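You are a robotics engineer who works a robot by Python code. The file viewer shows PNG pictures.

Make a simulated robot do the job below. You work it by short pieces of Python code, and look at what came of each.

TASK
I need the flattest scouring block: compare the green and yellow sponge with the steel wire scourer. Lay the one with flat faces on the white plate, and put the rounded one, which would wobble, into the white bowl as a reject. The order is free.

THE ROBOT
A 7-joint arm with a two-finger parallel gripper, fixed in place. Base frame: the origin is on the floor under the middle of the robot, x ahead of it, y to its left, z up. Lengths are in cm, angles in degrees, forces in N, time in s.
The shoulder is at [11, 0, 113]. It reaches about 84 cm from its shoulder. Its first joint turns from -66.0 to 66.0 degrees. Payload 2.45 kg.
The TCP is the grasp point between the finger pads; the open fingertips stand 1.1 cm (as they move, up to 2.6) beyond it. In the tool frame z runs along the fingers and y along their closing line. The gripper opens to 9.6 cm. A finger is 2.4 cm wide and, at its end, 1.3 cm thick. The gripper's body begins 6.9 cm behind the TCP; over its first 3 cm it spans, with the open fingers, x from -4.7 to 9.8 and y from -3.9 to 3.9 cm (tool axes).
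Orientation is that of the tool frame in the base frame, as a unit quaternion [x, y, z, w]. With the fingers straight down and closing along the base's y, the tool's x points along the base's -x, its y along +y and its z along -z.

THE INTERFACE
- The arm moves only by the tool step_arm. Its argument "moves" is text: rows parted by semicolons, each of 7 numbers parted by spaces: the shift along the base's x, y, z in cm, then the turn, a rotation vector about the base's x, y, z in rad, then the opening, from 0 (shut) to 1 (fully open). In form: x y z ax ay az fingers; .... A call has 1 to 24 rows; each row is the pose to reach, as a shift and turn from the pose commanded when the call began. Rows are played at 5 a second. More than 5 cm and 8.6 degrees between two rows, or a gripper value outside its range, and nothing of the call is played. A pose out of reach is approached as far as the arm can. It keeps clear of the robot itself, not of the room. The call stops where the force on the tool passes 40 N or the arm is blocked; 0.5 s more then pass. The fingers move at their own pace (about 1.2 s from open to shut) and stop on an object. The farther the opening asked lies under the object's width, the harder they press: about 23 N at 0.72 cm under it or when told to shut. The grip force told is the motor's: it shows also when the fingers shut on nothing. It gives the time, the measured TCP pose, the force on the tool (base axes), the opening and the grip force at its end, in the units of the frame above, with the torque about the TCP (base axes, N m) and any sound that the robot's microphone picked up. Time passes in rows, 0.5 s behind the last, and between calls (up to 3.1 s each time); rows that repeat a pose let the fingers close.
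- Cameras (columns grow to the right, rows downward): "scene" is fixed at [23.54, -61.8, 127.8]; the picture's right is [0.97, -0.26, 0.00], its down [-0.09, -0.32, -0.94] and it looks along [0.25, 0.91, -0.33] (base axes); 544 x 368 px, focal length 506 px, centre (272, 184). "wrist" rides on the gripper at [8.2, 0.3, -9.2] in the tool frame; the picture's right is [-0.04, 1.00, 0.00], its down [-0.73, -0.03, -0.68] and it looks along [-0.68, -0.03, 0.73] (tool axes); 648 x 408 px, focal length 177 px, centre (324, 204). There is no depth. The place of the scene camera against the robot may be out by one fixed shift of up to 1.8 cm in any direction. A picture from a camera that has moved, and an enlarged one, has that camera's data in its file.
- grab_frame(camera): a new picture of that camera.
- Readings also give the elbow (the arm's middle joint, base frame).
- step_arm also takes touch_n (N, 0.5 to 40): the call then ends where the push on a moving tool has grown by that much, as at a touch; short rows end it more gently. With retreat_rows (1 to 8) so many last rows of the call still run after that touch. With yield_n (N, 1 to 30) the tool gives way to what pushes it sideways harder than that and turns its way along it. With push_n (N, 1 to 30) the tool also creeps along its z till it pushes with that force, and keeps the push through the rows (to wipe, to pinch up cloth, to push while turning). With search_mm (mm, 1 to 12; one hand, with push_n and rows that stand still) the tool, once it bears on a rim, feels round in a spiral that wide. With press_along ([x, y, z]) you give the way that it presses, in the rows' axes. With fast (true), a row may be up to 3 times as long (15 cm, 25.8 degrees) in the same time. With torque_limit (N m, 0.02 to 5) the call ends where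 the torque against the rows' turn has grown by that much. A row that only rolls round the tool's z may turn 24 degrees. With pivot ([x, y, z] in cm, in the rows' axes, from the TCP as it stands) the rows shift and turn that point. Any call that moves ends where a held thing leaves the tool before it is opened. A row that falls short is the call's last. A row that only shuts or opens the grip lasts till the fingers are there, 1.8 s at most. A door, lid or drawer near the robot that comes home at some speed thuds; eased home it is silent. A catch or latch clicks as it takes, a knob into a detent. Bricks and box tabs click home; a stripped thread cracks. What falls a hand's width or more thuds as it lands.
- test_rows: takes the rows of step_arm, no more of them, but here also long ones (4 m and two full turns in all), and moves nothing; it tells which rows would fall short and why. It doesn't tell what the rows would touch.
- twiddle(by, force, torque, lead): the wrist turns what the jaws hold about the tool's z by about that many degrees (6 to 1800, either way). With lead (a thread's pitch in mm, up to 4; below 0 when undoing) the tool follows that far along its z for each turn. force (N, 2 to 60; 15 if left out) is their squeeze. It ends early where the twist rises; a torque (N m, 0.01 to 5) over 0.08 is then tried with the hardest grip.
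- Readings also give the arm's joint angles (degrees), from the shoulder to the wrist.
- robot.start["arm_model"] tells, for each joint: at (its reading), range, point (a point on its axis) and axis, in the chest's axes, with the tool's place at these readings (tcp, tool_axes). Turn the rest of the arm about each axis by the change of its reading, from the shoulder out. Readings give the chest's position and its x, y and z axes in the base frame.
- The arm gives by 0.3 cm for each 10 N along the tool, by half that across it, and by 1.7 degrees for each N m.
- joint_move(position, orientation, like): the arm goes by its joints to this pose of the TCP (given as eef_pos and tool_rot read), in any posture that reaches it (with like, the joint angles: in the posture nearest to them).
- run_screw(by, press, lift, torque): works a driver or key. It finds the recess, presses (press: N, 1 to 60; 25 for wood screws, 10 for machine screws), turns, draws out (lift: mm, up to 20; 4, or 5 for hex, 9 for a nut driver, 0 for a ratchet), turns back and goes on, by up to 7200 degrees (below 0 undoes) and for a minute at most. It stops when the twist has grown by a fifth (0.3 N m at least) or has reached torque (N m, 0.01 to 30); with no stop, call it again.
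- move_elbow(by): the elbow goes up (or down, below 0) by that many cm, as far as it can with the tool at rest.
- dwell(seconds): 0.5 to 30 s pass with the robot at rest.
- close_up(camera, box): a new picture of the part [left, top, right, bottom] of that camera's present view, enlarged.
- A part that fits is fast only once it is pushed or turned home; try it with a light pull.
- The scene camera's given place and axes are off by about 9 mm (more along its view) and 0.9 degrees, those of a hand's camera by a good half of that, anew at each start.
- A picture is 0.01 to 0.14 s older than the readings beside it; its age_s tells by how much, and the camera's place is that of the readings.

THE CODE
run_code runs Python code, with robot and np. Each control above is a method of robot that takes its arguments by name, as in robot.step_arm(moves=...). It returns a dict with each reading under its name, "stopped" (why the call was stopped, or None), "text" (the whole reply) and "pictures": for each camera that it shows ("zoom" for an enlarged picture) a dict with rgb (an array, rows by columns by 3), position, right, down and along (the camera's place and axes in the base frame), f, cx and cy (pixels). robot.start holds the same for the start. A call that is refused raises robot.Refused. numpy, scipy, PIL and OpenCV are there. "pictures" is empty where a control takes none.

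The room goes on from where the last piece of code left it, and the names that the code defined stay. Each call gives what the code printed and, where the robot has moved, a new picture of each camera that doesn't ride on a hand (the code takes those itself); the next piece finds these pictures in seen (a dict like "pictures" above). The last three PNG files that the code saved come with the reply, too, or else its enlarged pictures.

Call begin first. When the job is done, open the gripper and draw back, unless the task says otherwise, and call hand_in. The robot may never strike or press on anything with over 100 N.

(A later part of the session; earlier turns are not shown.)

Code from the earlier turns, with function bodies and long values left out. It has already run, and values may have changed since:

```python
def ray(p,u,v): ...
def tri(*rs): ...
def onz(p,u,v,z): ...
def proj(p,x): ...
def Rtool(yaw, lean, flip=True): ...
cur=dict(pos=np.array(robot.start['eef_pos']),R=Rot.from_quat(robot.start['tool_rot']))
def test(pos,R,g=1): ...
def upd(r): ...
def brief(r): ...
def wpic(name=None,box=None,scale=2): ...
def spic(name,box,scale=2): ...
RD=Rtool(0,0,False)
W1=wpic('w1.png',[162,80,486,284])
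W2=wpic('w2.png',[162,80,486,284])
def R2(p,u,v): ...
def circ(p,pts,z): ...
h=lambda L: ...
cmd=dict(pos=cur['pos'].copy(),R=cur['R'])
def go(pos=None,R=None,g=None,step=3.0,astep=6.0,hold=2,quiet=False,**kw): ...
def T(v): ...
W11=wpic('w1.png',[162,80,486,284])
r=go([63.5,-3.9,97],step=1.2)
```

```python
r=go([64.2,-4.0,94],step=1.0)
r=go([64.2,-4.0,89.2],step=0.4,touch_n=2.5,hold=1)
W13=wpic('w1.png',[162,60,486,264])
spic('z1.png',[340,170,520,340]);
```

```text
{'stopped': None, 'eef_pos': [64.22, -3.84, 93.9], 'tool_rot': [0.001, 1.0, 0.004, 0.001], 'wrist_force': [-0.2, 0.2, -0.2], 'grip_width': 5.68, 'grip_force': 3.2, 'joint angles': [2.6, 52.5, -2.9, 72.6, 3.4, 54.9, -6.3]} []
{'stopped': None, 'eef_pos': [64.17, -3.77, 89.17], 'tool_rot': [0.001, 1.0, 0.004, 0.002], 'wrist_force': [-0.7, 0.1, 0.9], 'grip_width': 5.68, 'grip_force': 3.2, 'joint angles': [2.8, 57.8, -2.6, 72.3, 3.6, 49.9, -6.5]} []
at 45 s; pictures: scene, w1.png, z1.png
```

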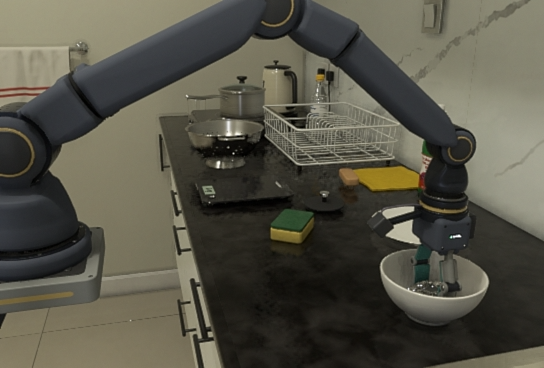

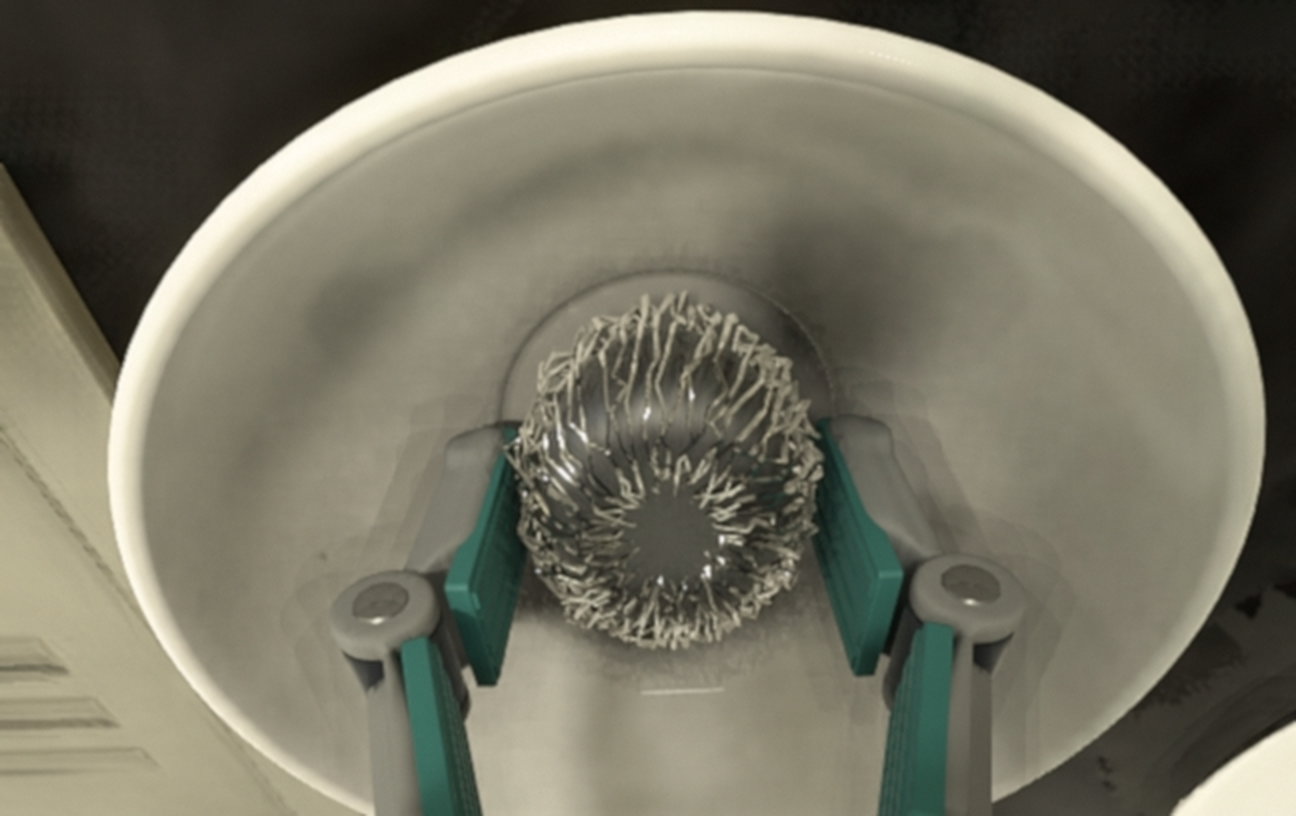

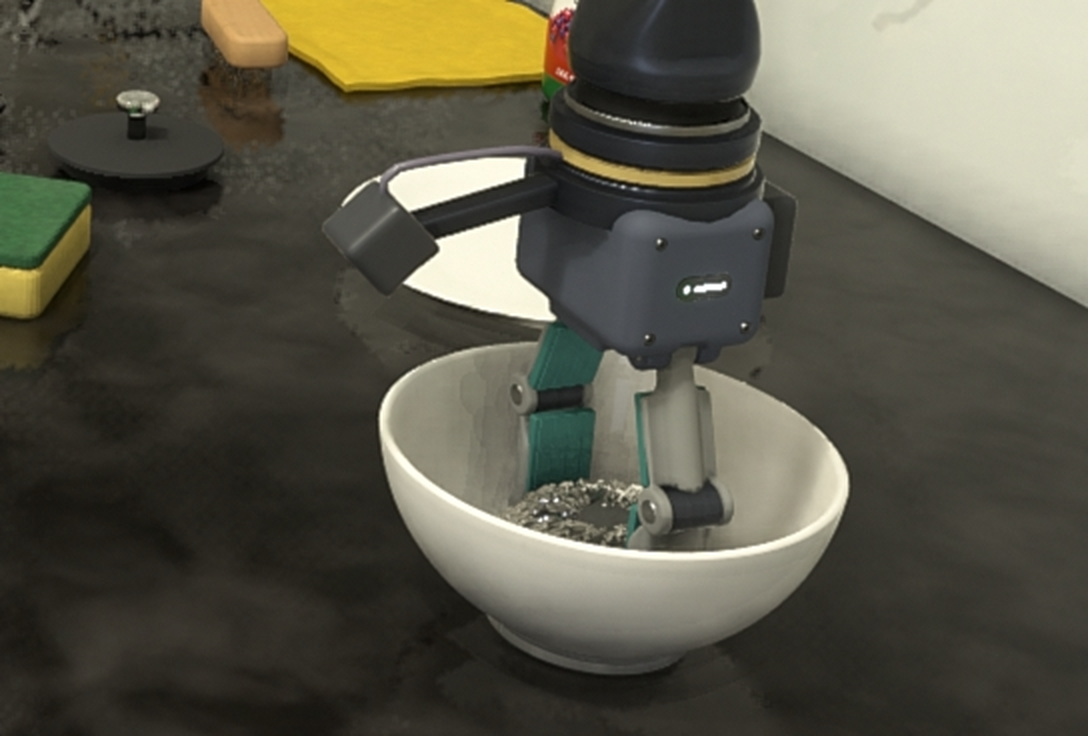

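```python
r=go(g=6.8/9.6,hold=3)
r=go(g=7.6/9.6,hold=3)
wpic('w0.png',[162,60,486,264])
r=go(cmd['pos']+[0,0,2],step=0.5)
wpic('w1.png',[162,60,486,264])
spic('z1.png',[340,170,520,340]);
```

```text
{'stopped': None, 'eef_pos': [64.16, -3.77, 89.17], 'tool_rot': [0.001, 1.0, 0.004, 0.002], 'wrist_force': [-0.3, -0.2, 0.2], 'grip_width': 6.81, 'grip_force': 0.0, 'joint angles': [2.8, 57.7, -2.6, 72.4, 3.6, 49.8, -6.5]} []
{'stopped': None, 'eef_pos': [64.16, -3.76, 89.18], 'tool_rot': [0.001, 1.0, 0.004, 0.002], 'wrist_force': [0.0, 0.3, 1.3], 'grip_width': 7.61, 'grip_force': 0.0, 'joint angles': [2.8, 57.7, -2.6, 72.4, 3.6, 49.8, -6.5]} []
{'stopped': None, 'eef_pos': [64.05, -3.75, 91.28], 'tool_rot': [0.001, 1.0, 0.004, 0.002], 'wrist_force': [-0.2, 0.5, -0.7], 'grip_width': 7.61, 'grip_force': 0.1, 'joint angles': [2.8, 55.2, -2.7, 73.0, 3.5, 51.7, -6.4]} []
at 49 s; pictures: scene, w0.png, w1.png, z1.png
```

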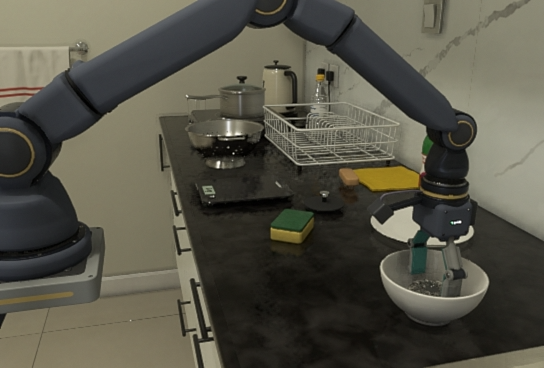

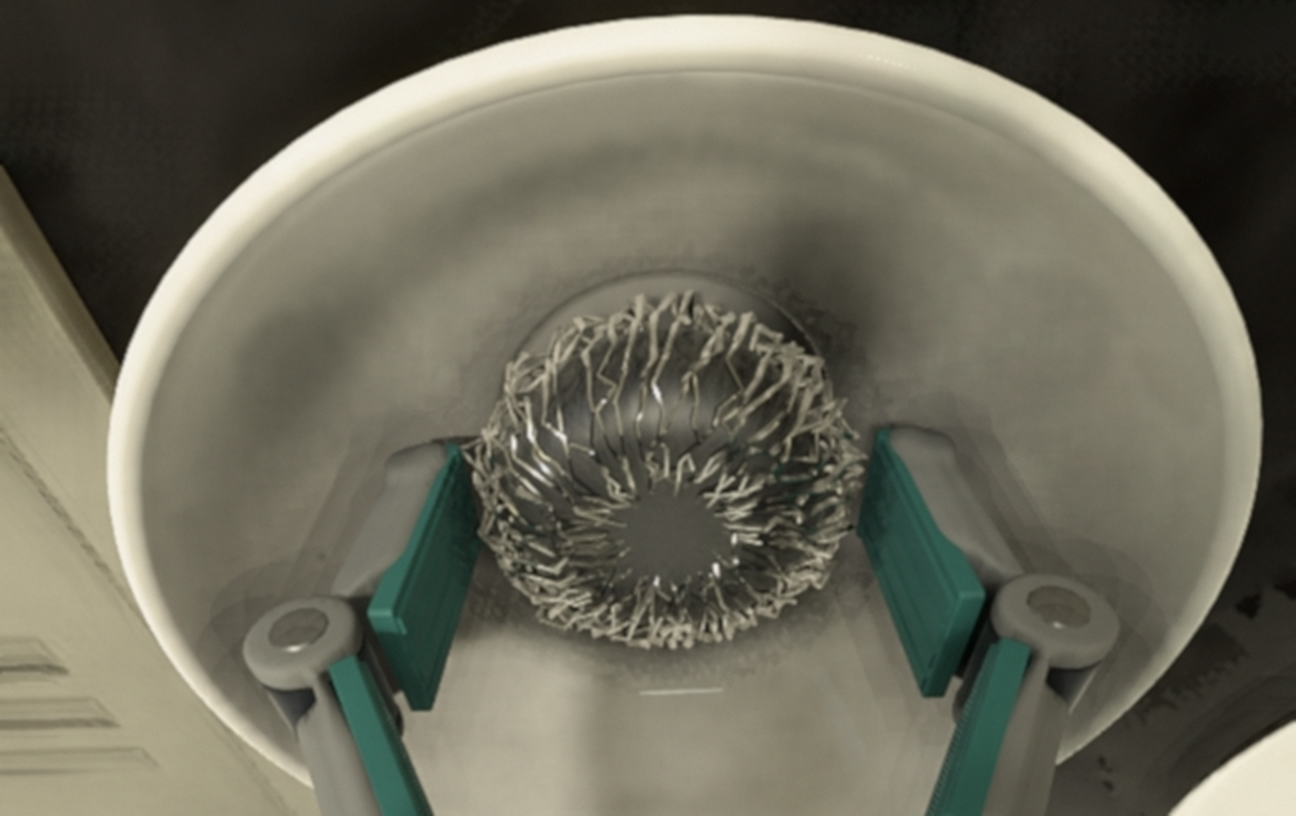

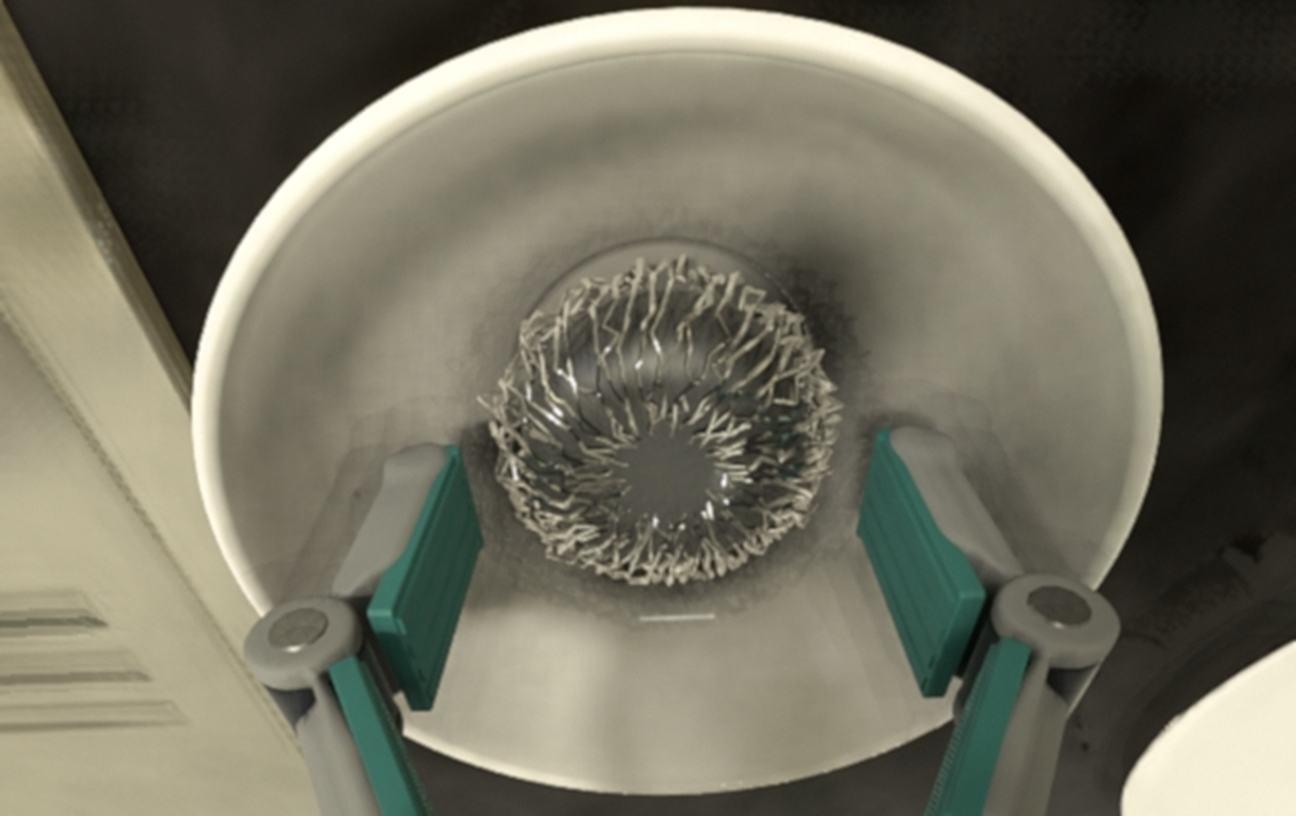

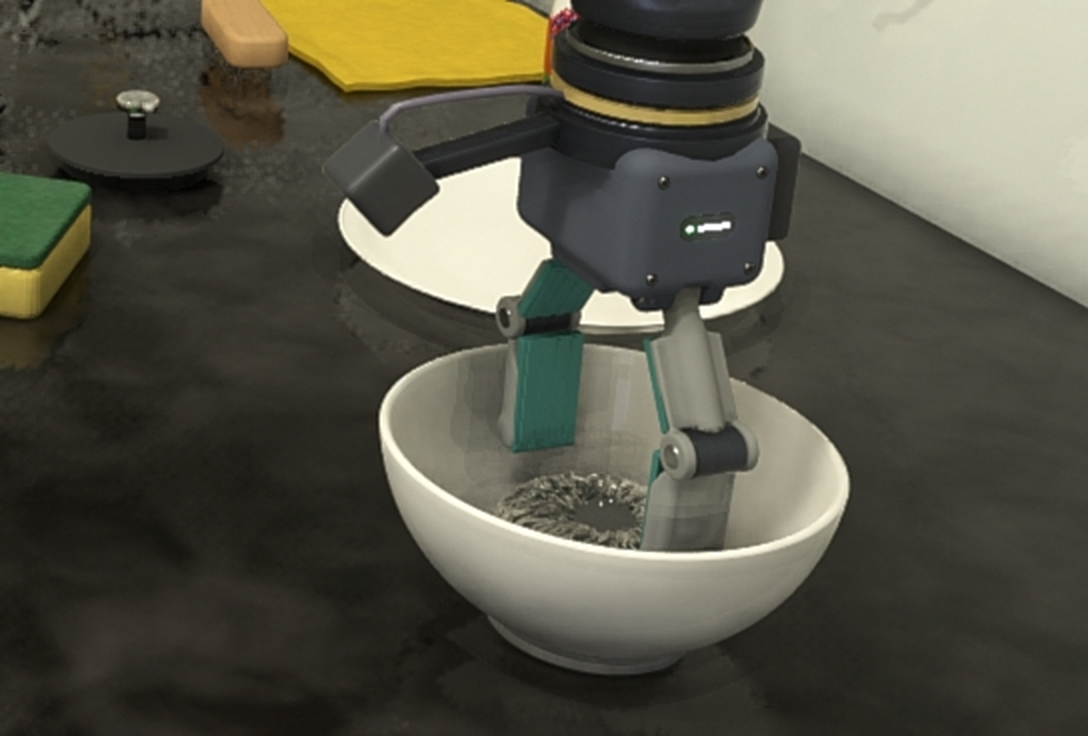

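```python
r=go([63,-3.9,103],step=2)
r=go([62,22,104],RD,g=1,step=3)
W14=wpic('w1.png',[162,60,486,264])
r=go([46,29,102],RD,g=1,step=3)
W15=wpic('w2.png',[162,60,486,264])
for flip in (False,True):
  for hd,ln in ((55,30),):
    print('sponge',flip,test([52.8,29.2,88],Rtool(hd,ln,flip)))
  for hd,ln in ((19,25),(19,30),(35,30),(45,30),(55,30),(45,35)):
    print('plate',flip,hd,ln,test([77.7,22.7,88.5],Rtool(hd,ln,flip)),'|',test([76,22.7,95],Rtool(hd,ln,flip)))
```

```text
{'stopped': None, 'eef_pos': [62.88, -3.52, 103.13], 'tool_rot': [0.002, 1.0, 0.004, 0.002], 'wrist_force': [0.5, -0.7, -0.6], 'grip_width': 7.61, 'grip_force': 0.1, 'joint angles': [2.4, 42.5, -3.0, 72.6, 2.9, 64.8, -5.8]} []
{'stopped': None, 'eef_pos': [62.17, 22.16, 103.81], 'tool_rot': [0.0, 1.0, 0.001, 0.001], 'wrist_force': [0.3, 0.9, -0.8], 'grip_width': 9.62, 'grip_force': 0.0, 'joint angles': [-24.1, 49.9, -1.6, 57.2, 1.3, 72.7, 22.7]} []
{'stopped': None, 'eef_pos': [46.03, 29.36, 101.96], 'tool_rot': [0.001, 1.0, 0.001, 0.002], 'wrist_force': [0.0, -1.3, -0.2], 'grip_width': 9.62, 'grip_force': 0.1, 'joint angles': [-40.3, 32.7, -0.5, 92.7, 0.3, 54.4, 39.8]} []
sponge False every row is in reach
plate False 19 25 every row is in reach | every row is in reach
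plate False 19 30 every row is in reach | every row is in reach
plate False 35 30 every row is in reach | every row is in reach
plate False 45 30 every row is in reach | every row is in reach
plate False 55 30 every row is in reach | every row is in reach
plate False 45 35 every row is in reach | every row is in reach
sponge True every row is in reach
plate True 19 25 every row is in reach | every row is in reach
plate True 19 30 every row is in reach | every row is in reach
plate True 35 30 every row is in reach | every row is in reach
plate True 45 30 every row is in reach | every row is in reach
plate True 55 30 every row is in reach | every row is in reach
plate True 45 35 every row is in reach | every row is in reach
at 55 s; pictures: scene, w1.png, w2.png
```

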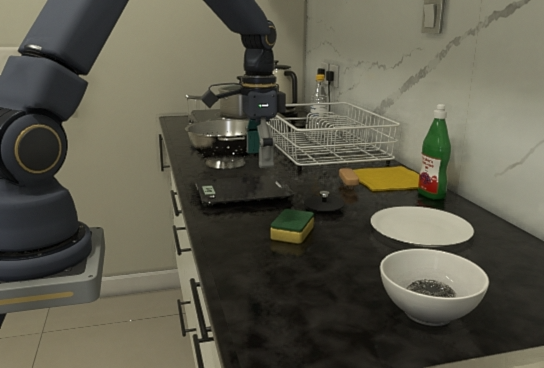

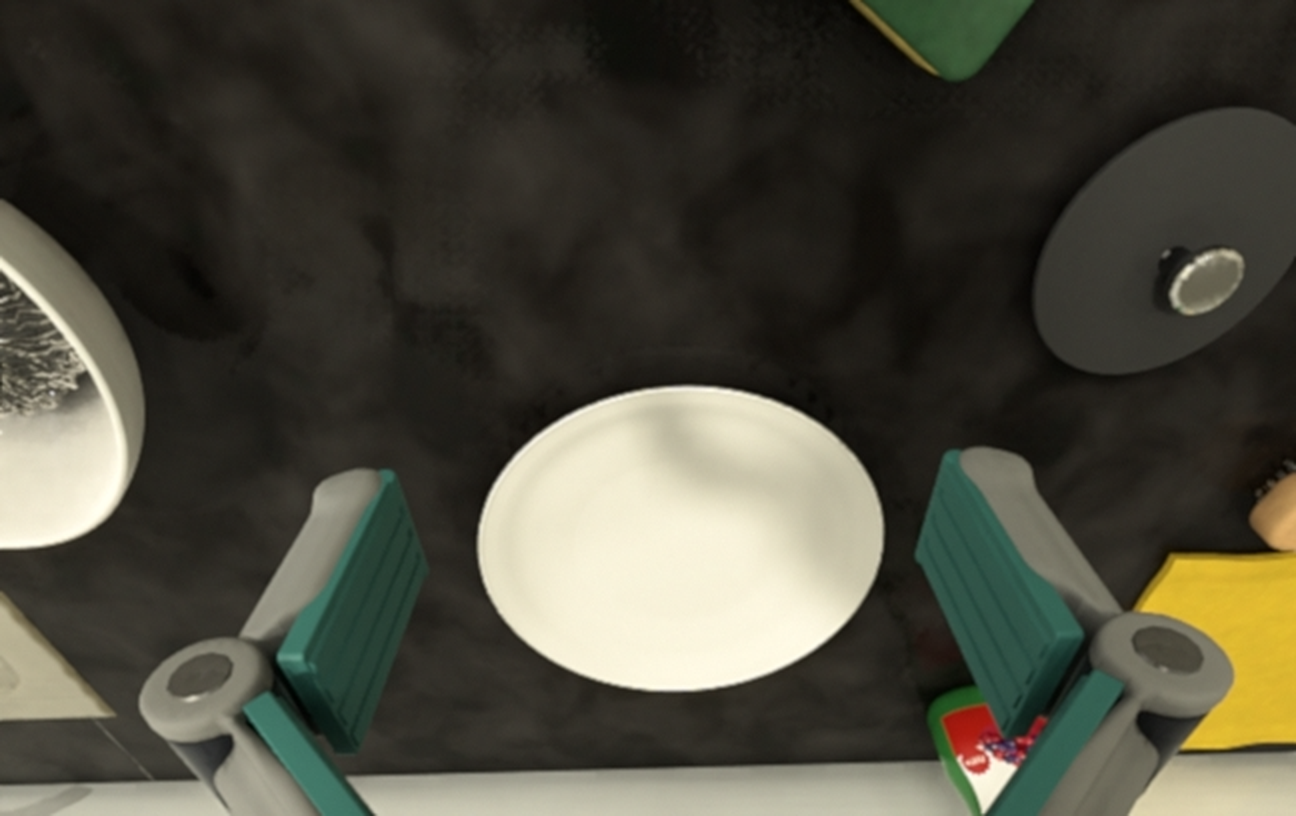

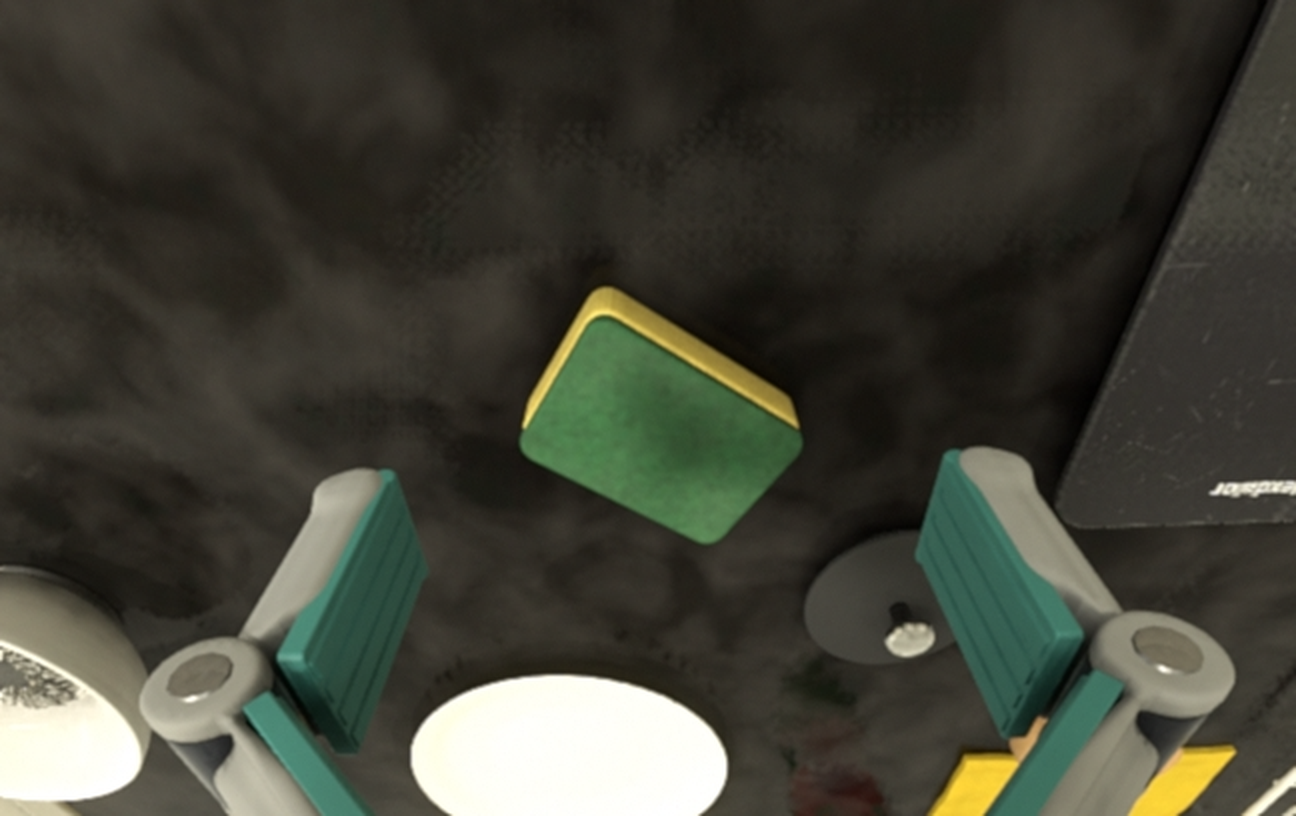

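```python
P=np.array([onz(W15,u/2,v/2,87.7) for u,v in [(600,311),(807,438),(710,548),(516,447)]]);print(P,P.mean(0))
ax=(P[1]-P[0]+P[2]-P[3])/2;print(np.degrees(np.arctan2(ax[1],ax[0])),np.linalg.norm(ax),np.linalg.norm(P[3]-P[0]))
for zz in (86,86.5,87):
    print('plate',zz,circ(W2,h([(485,602),(827,600),(655,493),(655,709)]),zz),circ(W14,h([(478,540),(885,530),(682,385),(682,692)]),zz))
HD=55;LN=27
RS=Rtool(HD,LN,False);hv=np.array([np.cos(np.radians(HD)),np.sin(np.radians(HD)),0])
C=np.array([52.8,29.1,0])
G=C-0.5*hv+[0,0,88.2]
r=go(G-2*hv+[0,0,9],RS,step=2,astep=5)
r=go(G-1*hv+[0,0,4],RS,step=1)
W16=wpic('w1.png',[162,60,486,264])
spic('z1.png',[210,130,360,270]);
```

```text
[[47.46 27.81 87.7 ]
 [52.72 35.3  87.7 ]
 [58.11 31.68 87.7 ]
 [52.64 24.1  87.7 ]] [52.7325 29.7225 87.7   ]
54.54873025539364 9.249835133665895 6.371538275801219
plate 86 (array([78.76, 23.27]), 10.33) (array([78.39, 23.3 ]), 10.27)
plate 86.5 (array([78.11, 23.29]), 10.14) (array([77.94, 23.28]), 10.08)
plate 87 (array([77.46, 23.31]), 9.94) (array([77.49, 23.27]), 9.89)
{'stopped': None, 'eef_pos': [51.49, 27.42, 97.31], 'tool_rot': [-0.45, 0.862, 0.107, 0.207], 'wrist_force': [-0.2, -0.6, 0.8], 'grip_width': 9.62, 'grip_force': 0.1, 'joint angles': [-9.5, 35.0, 25.0, 110.3, -8.3, 13.1, -20.2]} []
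{'stopped': None, 'eef_pos': [51.76, 28.02, 92.28], 'tool_rot': [-0.449, 0.863, 0.108, 0.207], 'wrist_force': [0.3, -0.4, 0.7], 'grip_width': 9.62, 'grip_force': 0.0, 'joint angles': [-13.6, 42.1, 20.6, 109.3, -9.7, 6.5, -19.4]} []
at 60 s; pictures: scene, w1.png, z1.png
```

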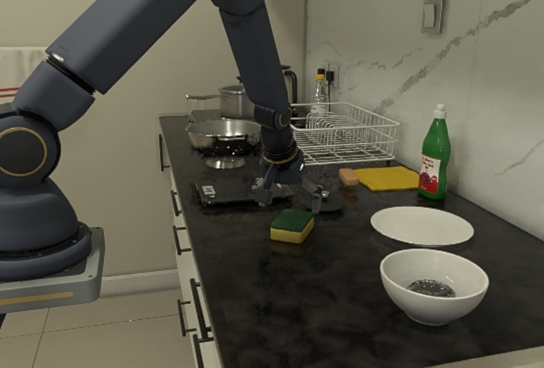

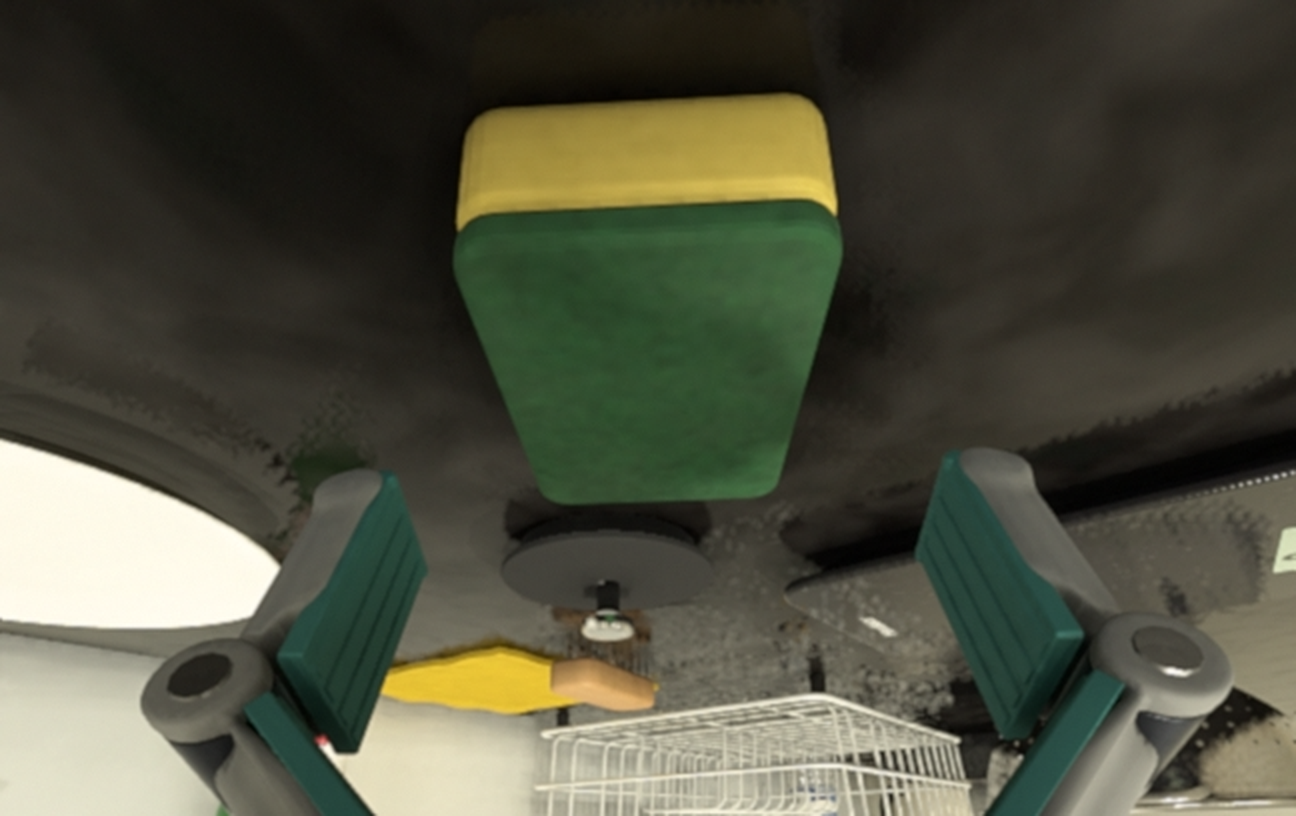

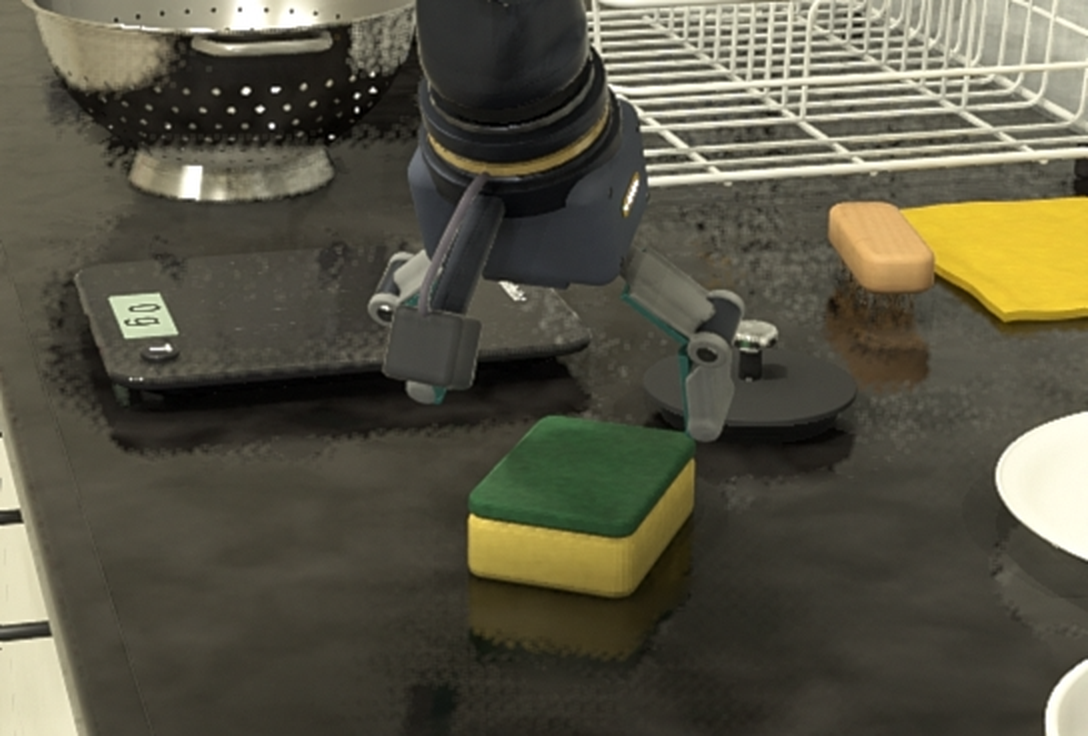

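```python
P=np.array([onz(W16,u/2,v/2,87.9) for u,v in [(445,238),(850,222),(776,497),(545,505)]]);print(P,P.mean(0))
ty=cur['R'].apply([0,1,0]); Cc=P.mean(0)-0.69*ty; print('centre',Cc)
G=np.array([Cc[0],Cc[1],88.25])-0.5*hv; print(G,test(G,RS))
if np.linalg.norm(Cc[:2]-C[:2])<1.2:
    off=cmd['pos']-cur['pos'];off[2]=0
    r=go(G+off+[0,0,2.5],step=0.6)
    r=go(G+off,step=0.4,touch_n=3,hold=2)
W17=wpic('w1.png',[162,60,486,264])
spic('z1.png',[210,150,360,270]);
```

```text
[[52.45 23.78 87.9 ]
 [47.32 27.41 87.9 ]
 [52.61 35.16 87.9 ]
 [57.91 31.47 87.9 ]] [52.5725 29.455  87.9   ]
centre [53.13758437 29.05904606 87.89964014]
[52.85079615 28.64947004 88.25      ] every row is in reach
{'stopped': None, 'eef_pos': [52.76, 28.57, 90.88], 'tool_rot': [-0.45, 0.862, 0.107, 0.206], 'wrist_force': [1.2, -0.1, 0.4], 'grip_width': 9.62, 'grip_force': 0.1, 'joint angles': [-14.6, 45.4, 19.7, 106.2, -10.0, 6.3, -19.5]} []
{'stopped': None, 'eef_pos': [53.12, 28.54, 88.22], 'tool_rot': [-0.449, 0.863, 0.108, 0.206], 'wrist_force': [0.4, -0.5, 0.1], 'grip_width': 9.62, 'grip_force': 0.0, 'joint angles': [-15.4, 49.2, 18.4, 105.0, -10.6, 3.6, -19.9]} []
at 63 s; pictures: scene, w1.png, z1.png
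```

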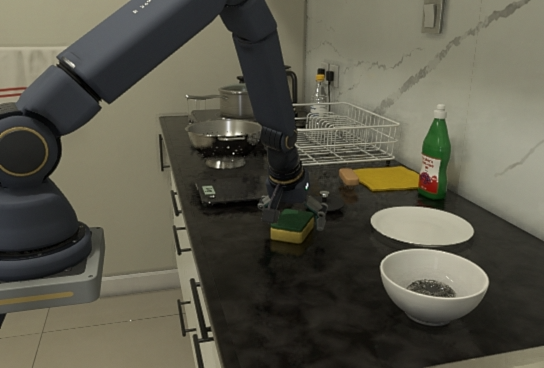

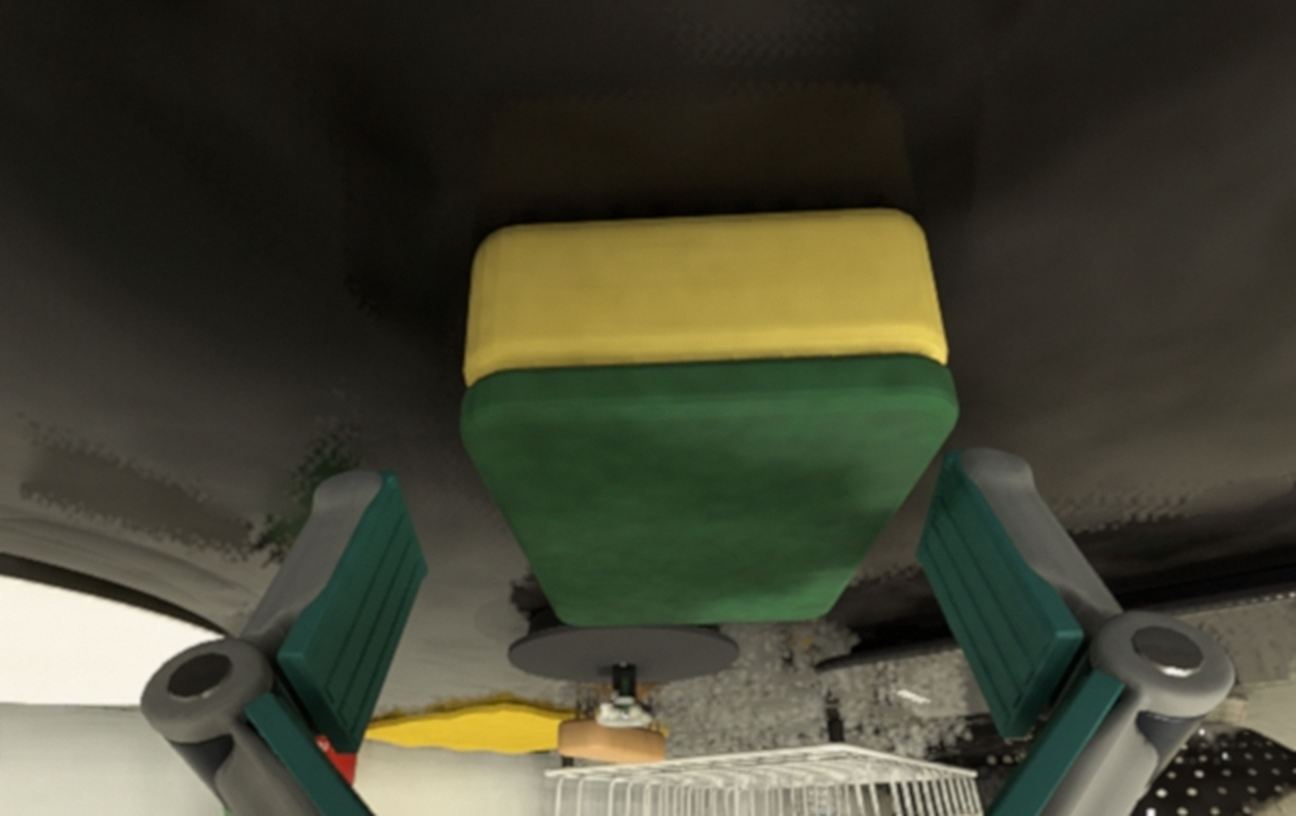

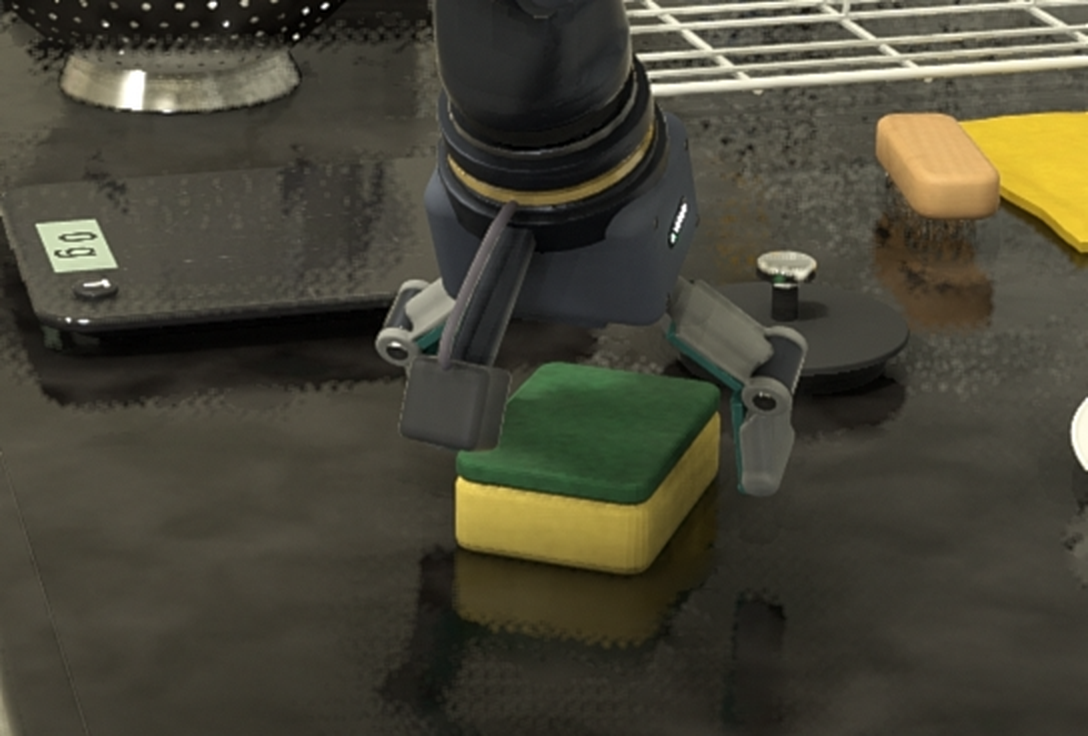

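```python
r=go(cmd['pos']+0.45*ty,step=0.3)
for wd in (7.0,6.2,5.7):
    r=go(g=wd/9.6,hold=4)
r=robot.dwell(seconds=1.5);upd(r);brief(r)
W18=wpic('w1.png',[162,60,486,264])
spic('z1.png',[210,150,360,270]);
```

```text
{'stopped': None, 'eef_pos': [52.63, 28.87, 88.25], 'tool_rot': [-0.449, 0.863, 0.108, 0.206], 'wrist_force': [-0.1, 0.0, -0.1], 'grip_width': 9.62, 'grip_force': 0.1, 'joint angles': [-16.2, 49.0, 18.0, 105.6, -10.3, 3.0, -19.5]} []
{'stopped': None, 'eef_pos': [52.64, 28.86, 88.25], 'tool_rot': [-0.449, 0.863, 0.108, 0.206], 'wrist_force': [-0.3, 0.2, -0.1], 'grip_width': 7.02, 'grip_force': 0.1, 'joint angles': [-16.2, 49.0, 18.0, 105.6, -10.3, 3.0, -19.5]} []
{'stopped': None, 'eef_pos': [52.63, 28.86, 88.27], 'tool_rot': [-0.449, 0.863, 0.108, 0.206], 'wrist_force': [-0.3, 0.1, -0.3], 'grip_width': 6.25, 'grip_force': 1.3, 'joint angles': [-16.2, 49.0, 18.0, 105.7, -10.3, 3.1, -19.5]} []
{'stopped': None, 'eef_pos': [52.58, 28.84, 88.21], 'tool_rot': [-0.449, 0.863, 0.108, 0.206], 'wrist_force': [-0.2, -1.3, 1.6], 'grip_width': 5.73, 'grip_force': 3.7, 'joint angles': [-16.1, 48.9, 18.0, 105.7, -10.3, 3.1, -19.5]} []
{'stopped': None, 'eef_pos': [52.58, 28.84, 88.21], 'tool_rot': [-0.449, 0.863, 0.108, 0.206], 'wrist_force': [0.2, -0.6, 2.0], 'grip_width': 5.73, 'grip_force': 3.6, 'joint angles': [-16.1, 48.9, 18.0, 105.7, -10.3, 3.1, -19.5]} []
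at 70 s; pictures: scene, w1.png, z1.png
```

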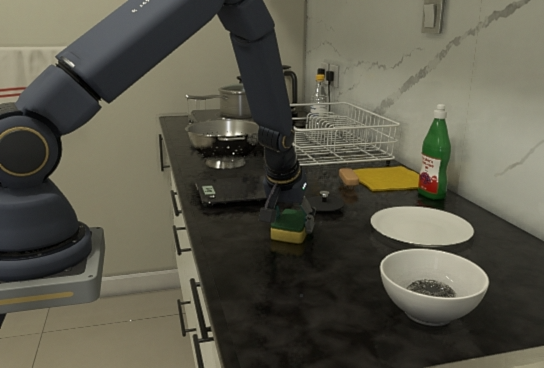

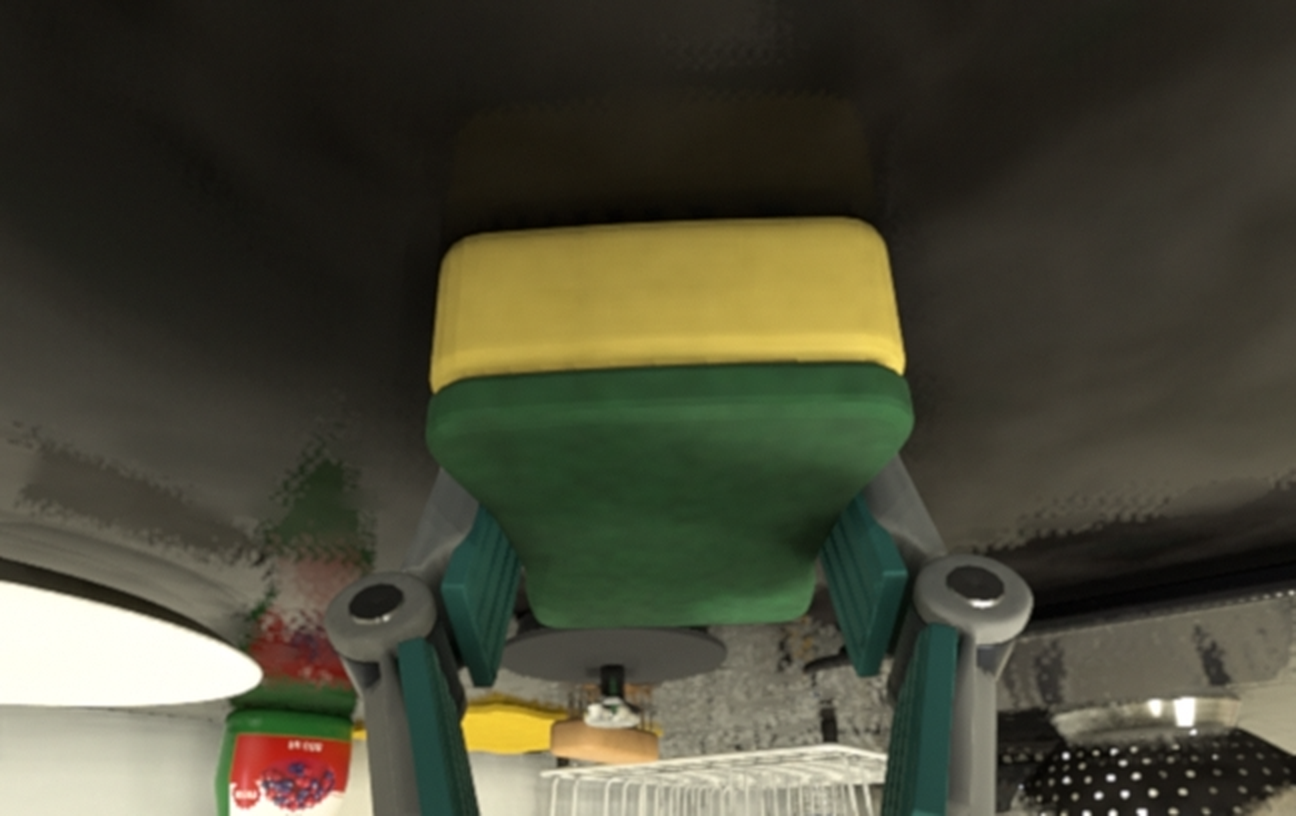

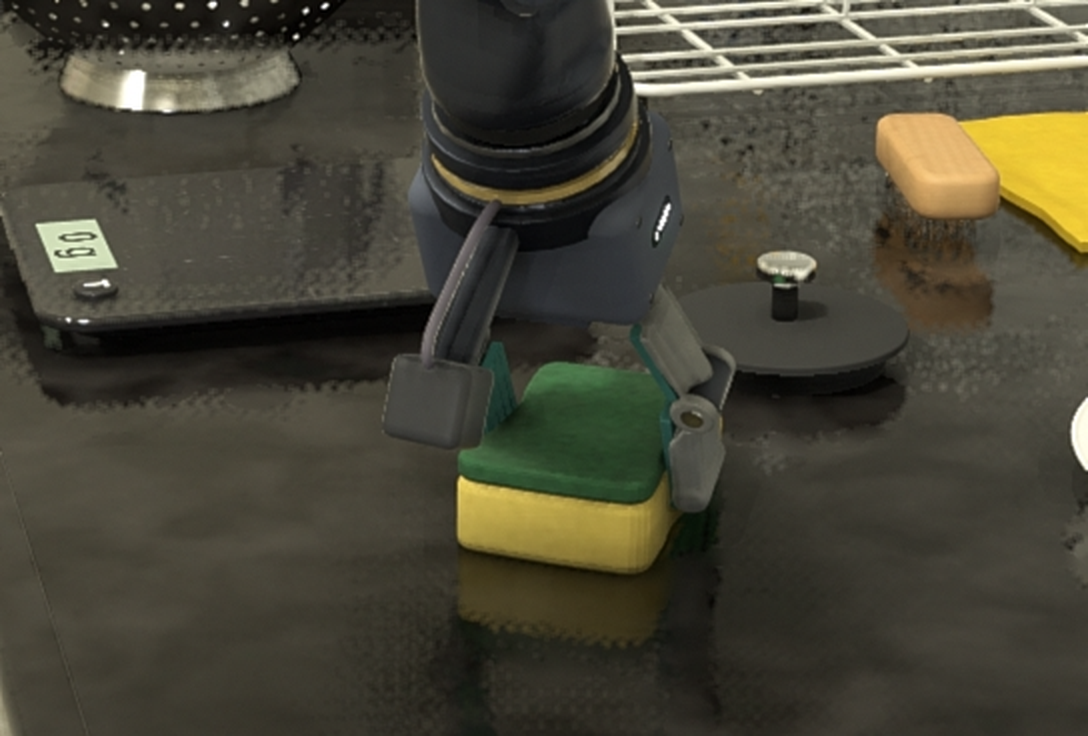

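```python
r=go(cmd['pos']+[0,0,3],step=0.5)
print(r['text'])
W19=wpic('w1.png',[162,60,486,264])
spic('z1.png',[210,140,360,260]);
```

```text
{'stopped': None, 'eef_pos': [52.6, 28.99, 91.22], 'tool_rot': [-0.449, 0.863, 0.108, 0.206], 'wrist_force': [0.1, 0.4, -0.7], 'grip_width': 5.69, 'grip_force': 2.8, 'joint angles': [-15.1, 44.9, 19.6, 106.1, -9.8, 6.8, -19.2]} []
time: 72.0
eef_pos: [52.6, 28.99, 91.22]
tool_rot: [-0.449, 0.863, 0.108, 0.206]
wrist_force: [0.1, 0.4, -0.7]
mean force: [-0.15, 0.18, 0.39]
moment: [0.04, 0.02, 0.0]
grip_width: 5.69
grip_force: 2.8
joint angles: [-15.1, 44.9, 19.6, 106.1, -9.8, 6.8, -19.2]
elbow: [34.5, 7.05, 134.17]
joints allow a turn about the tool's z of: [270.0, -210.0]
chest position: [11.03, -0.01, 113.03]
chest axes: [[1.0, 0.0, 0.0], [0.0, 1.0, 0.0], [0.0, 0.0, 1.0]]
at 72 s; pictures: scene, w1.png, z1.png
```

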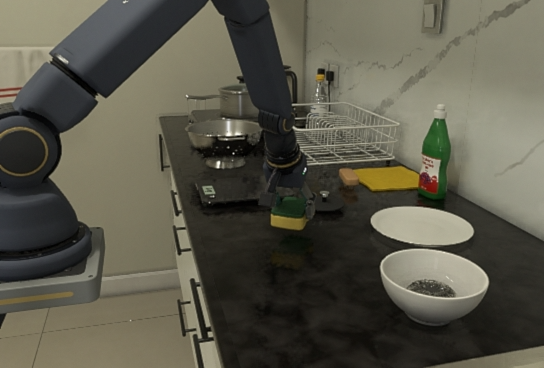

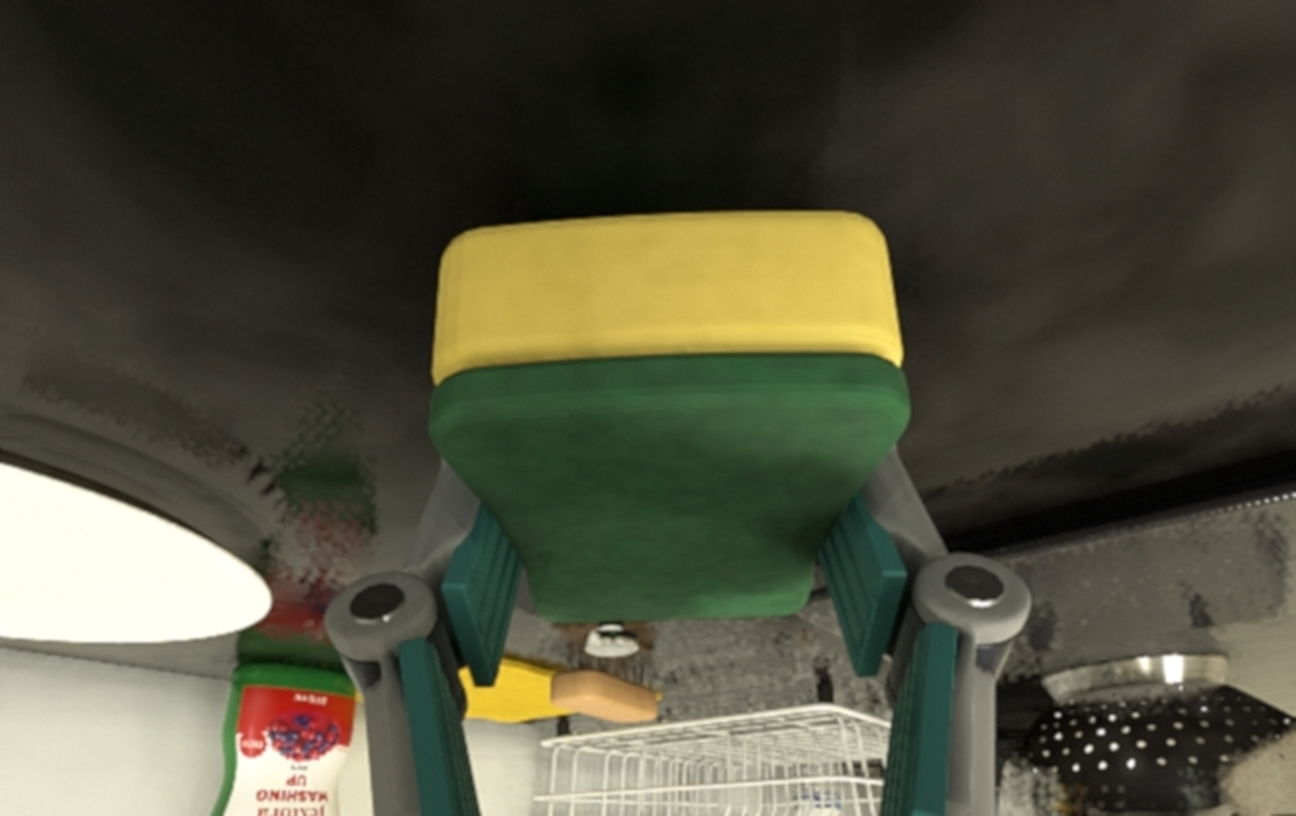

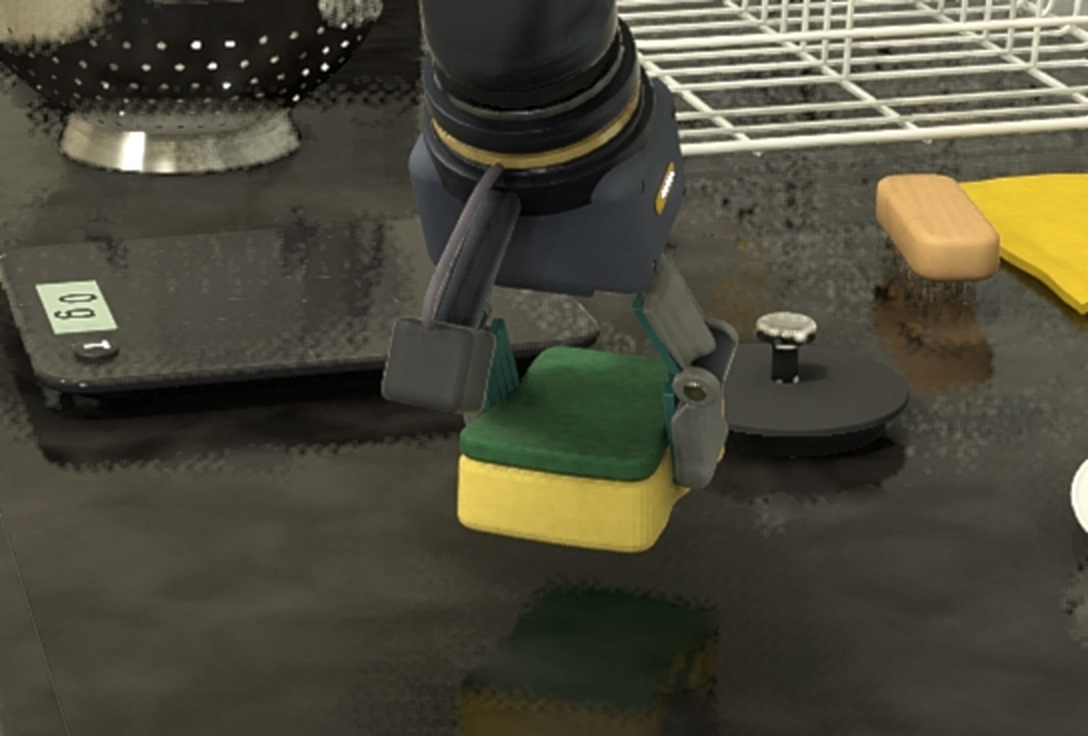

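```python
RP=Rtool(20,LN,False)
r=go([53,28.5,95],step=1)
if not r['stopped']: r=go([68,22.5,95],RP,step=1.2,astep=3)
W20=wpic('w0.png',[162,60,486,264])
if not r['stopped']: r=go([77.1,22.4,93.5],RP,step=1.0)
W21=wpic('w1.png',[162,60,486,264])
spic('z1.png',[330,140,500,270]);
```

```text
{'stopped': None, 'eef_pos': [53.04, 28.78, 94.96], 'tool_rot': [-0.449, 0.863, 0.108, 0.206], 'wrist_force': [0.2, 0.7, 0.2], 'grip_width': 5.69, 'grip_force': 3.3, 'joint angles': [-12.8, 40.1, 22.2, 105.9, -9.1, 12.1, -19.4]} []
{'stopped': None, 'eef_pos': [67.76, 22.71, 94.83], 'tool_rot': [-0.17, 0.958, 0.04, 0.228], 'wrist_force': [-0.5, 0.0, -0.1], 'grip_width': 5.69, 'grip_force': 3.3, 'joint angles': [-22.2, 50.9, -0.2, 78.9, -2.1, 23.4, 3.7]} []
{'stopped': None, 'eef_pos': [77.13, 22.61, 93.56], 'tool_rot': [-0.17, 0.957, 0.04, 0.231], 'wrist_force': [-0.8, -0.4, 1.0], 'grip_width': 5.69, 'grip_force': 2.5, 'joint angles': [-18.0, 70.1, 2.1, 41.7, -1.7, 41.0, -0.9]} []
at 80 s; pictures: scene, w0.png, w1.png, z1.png
```

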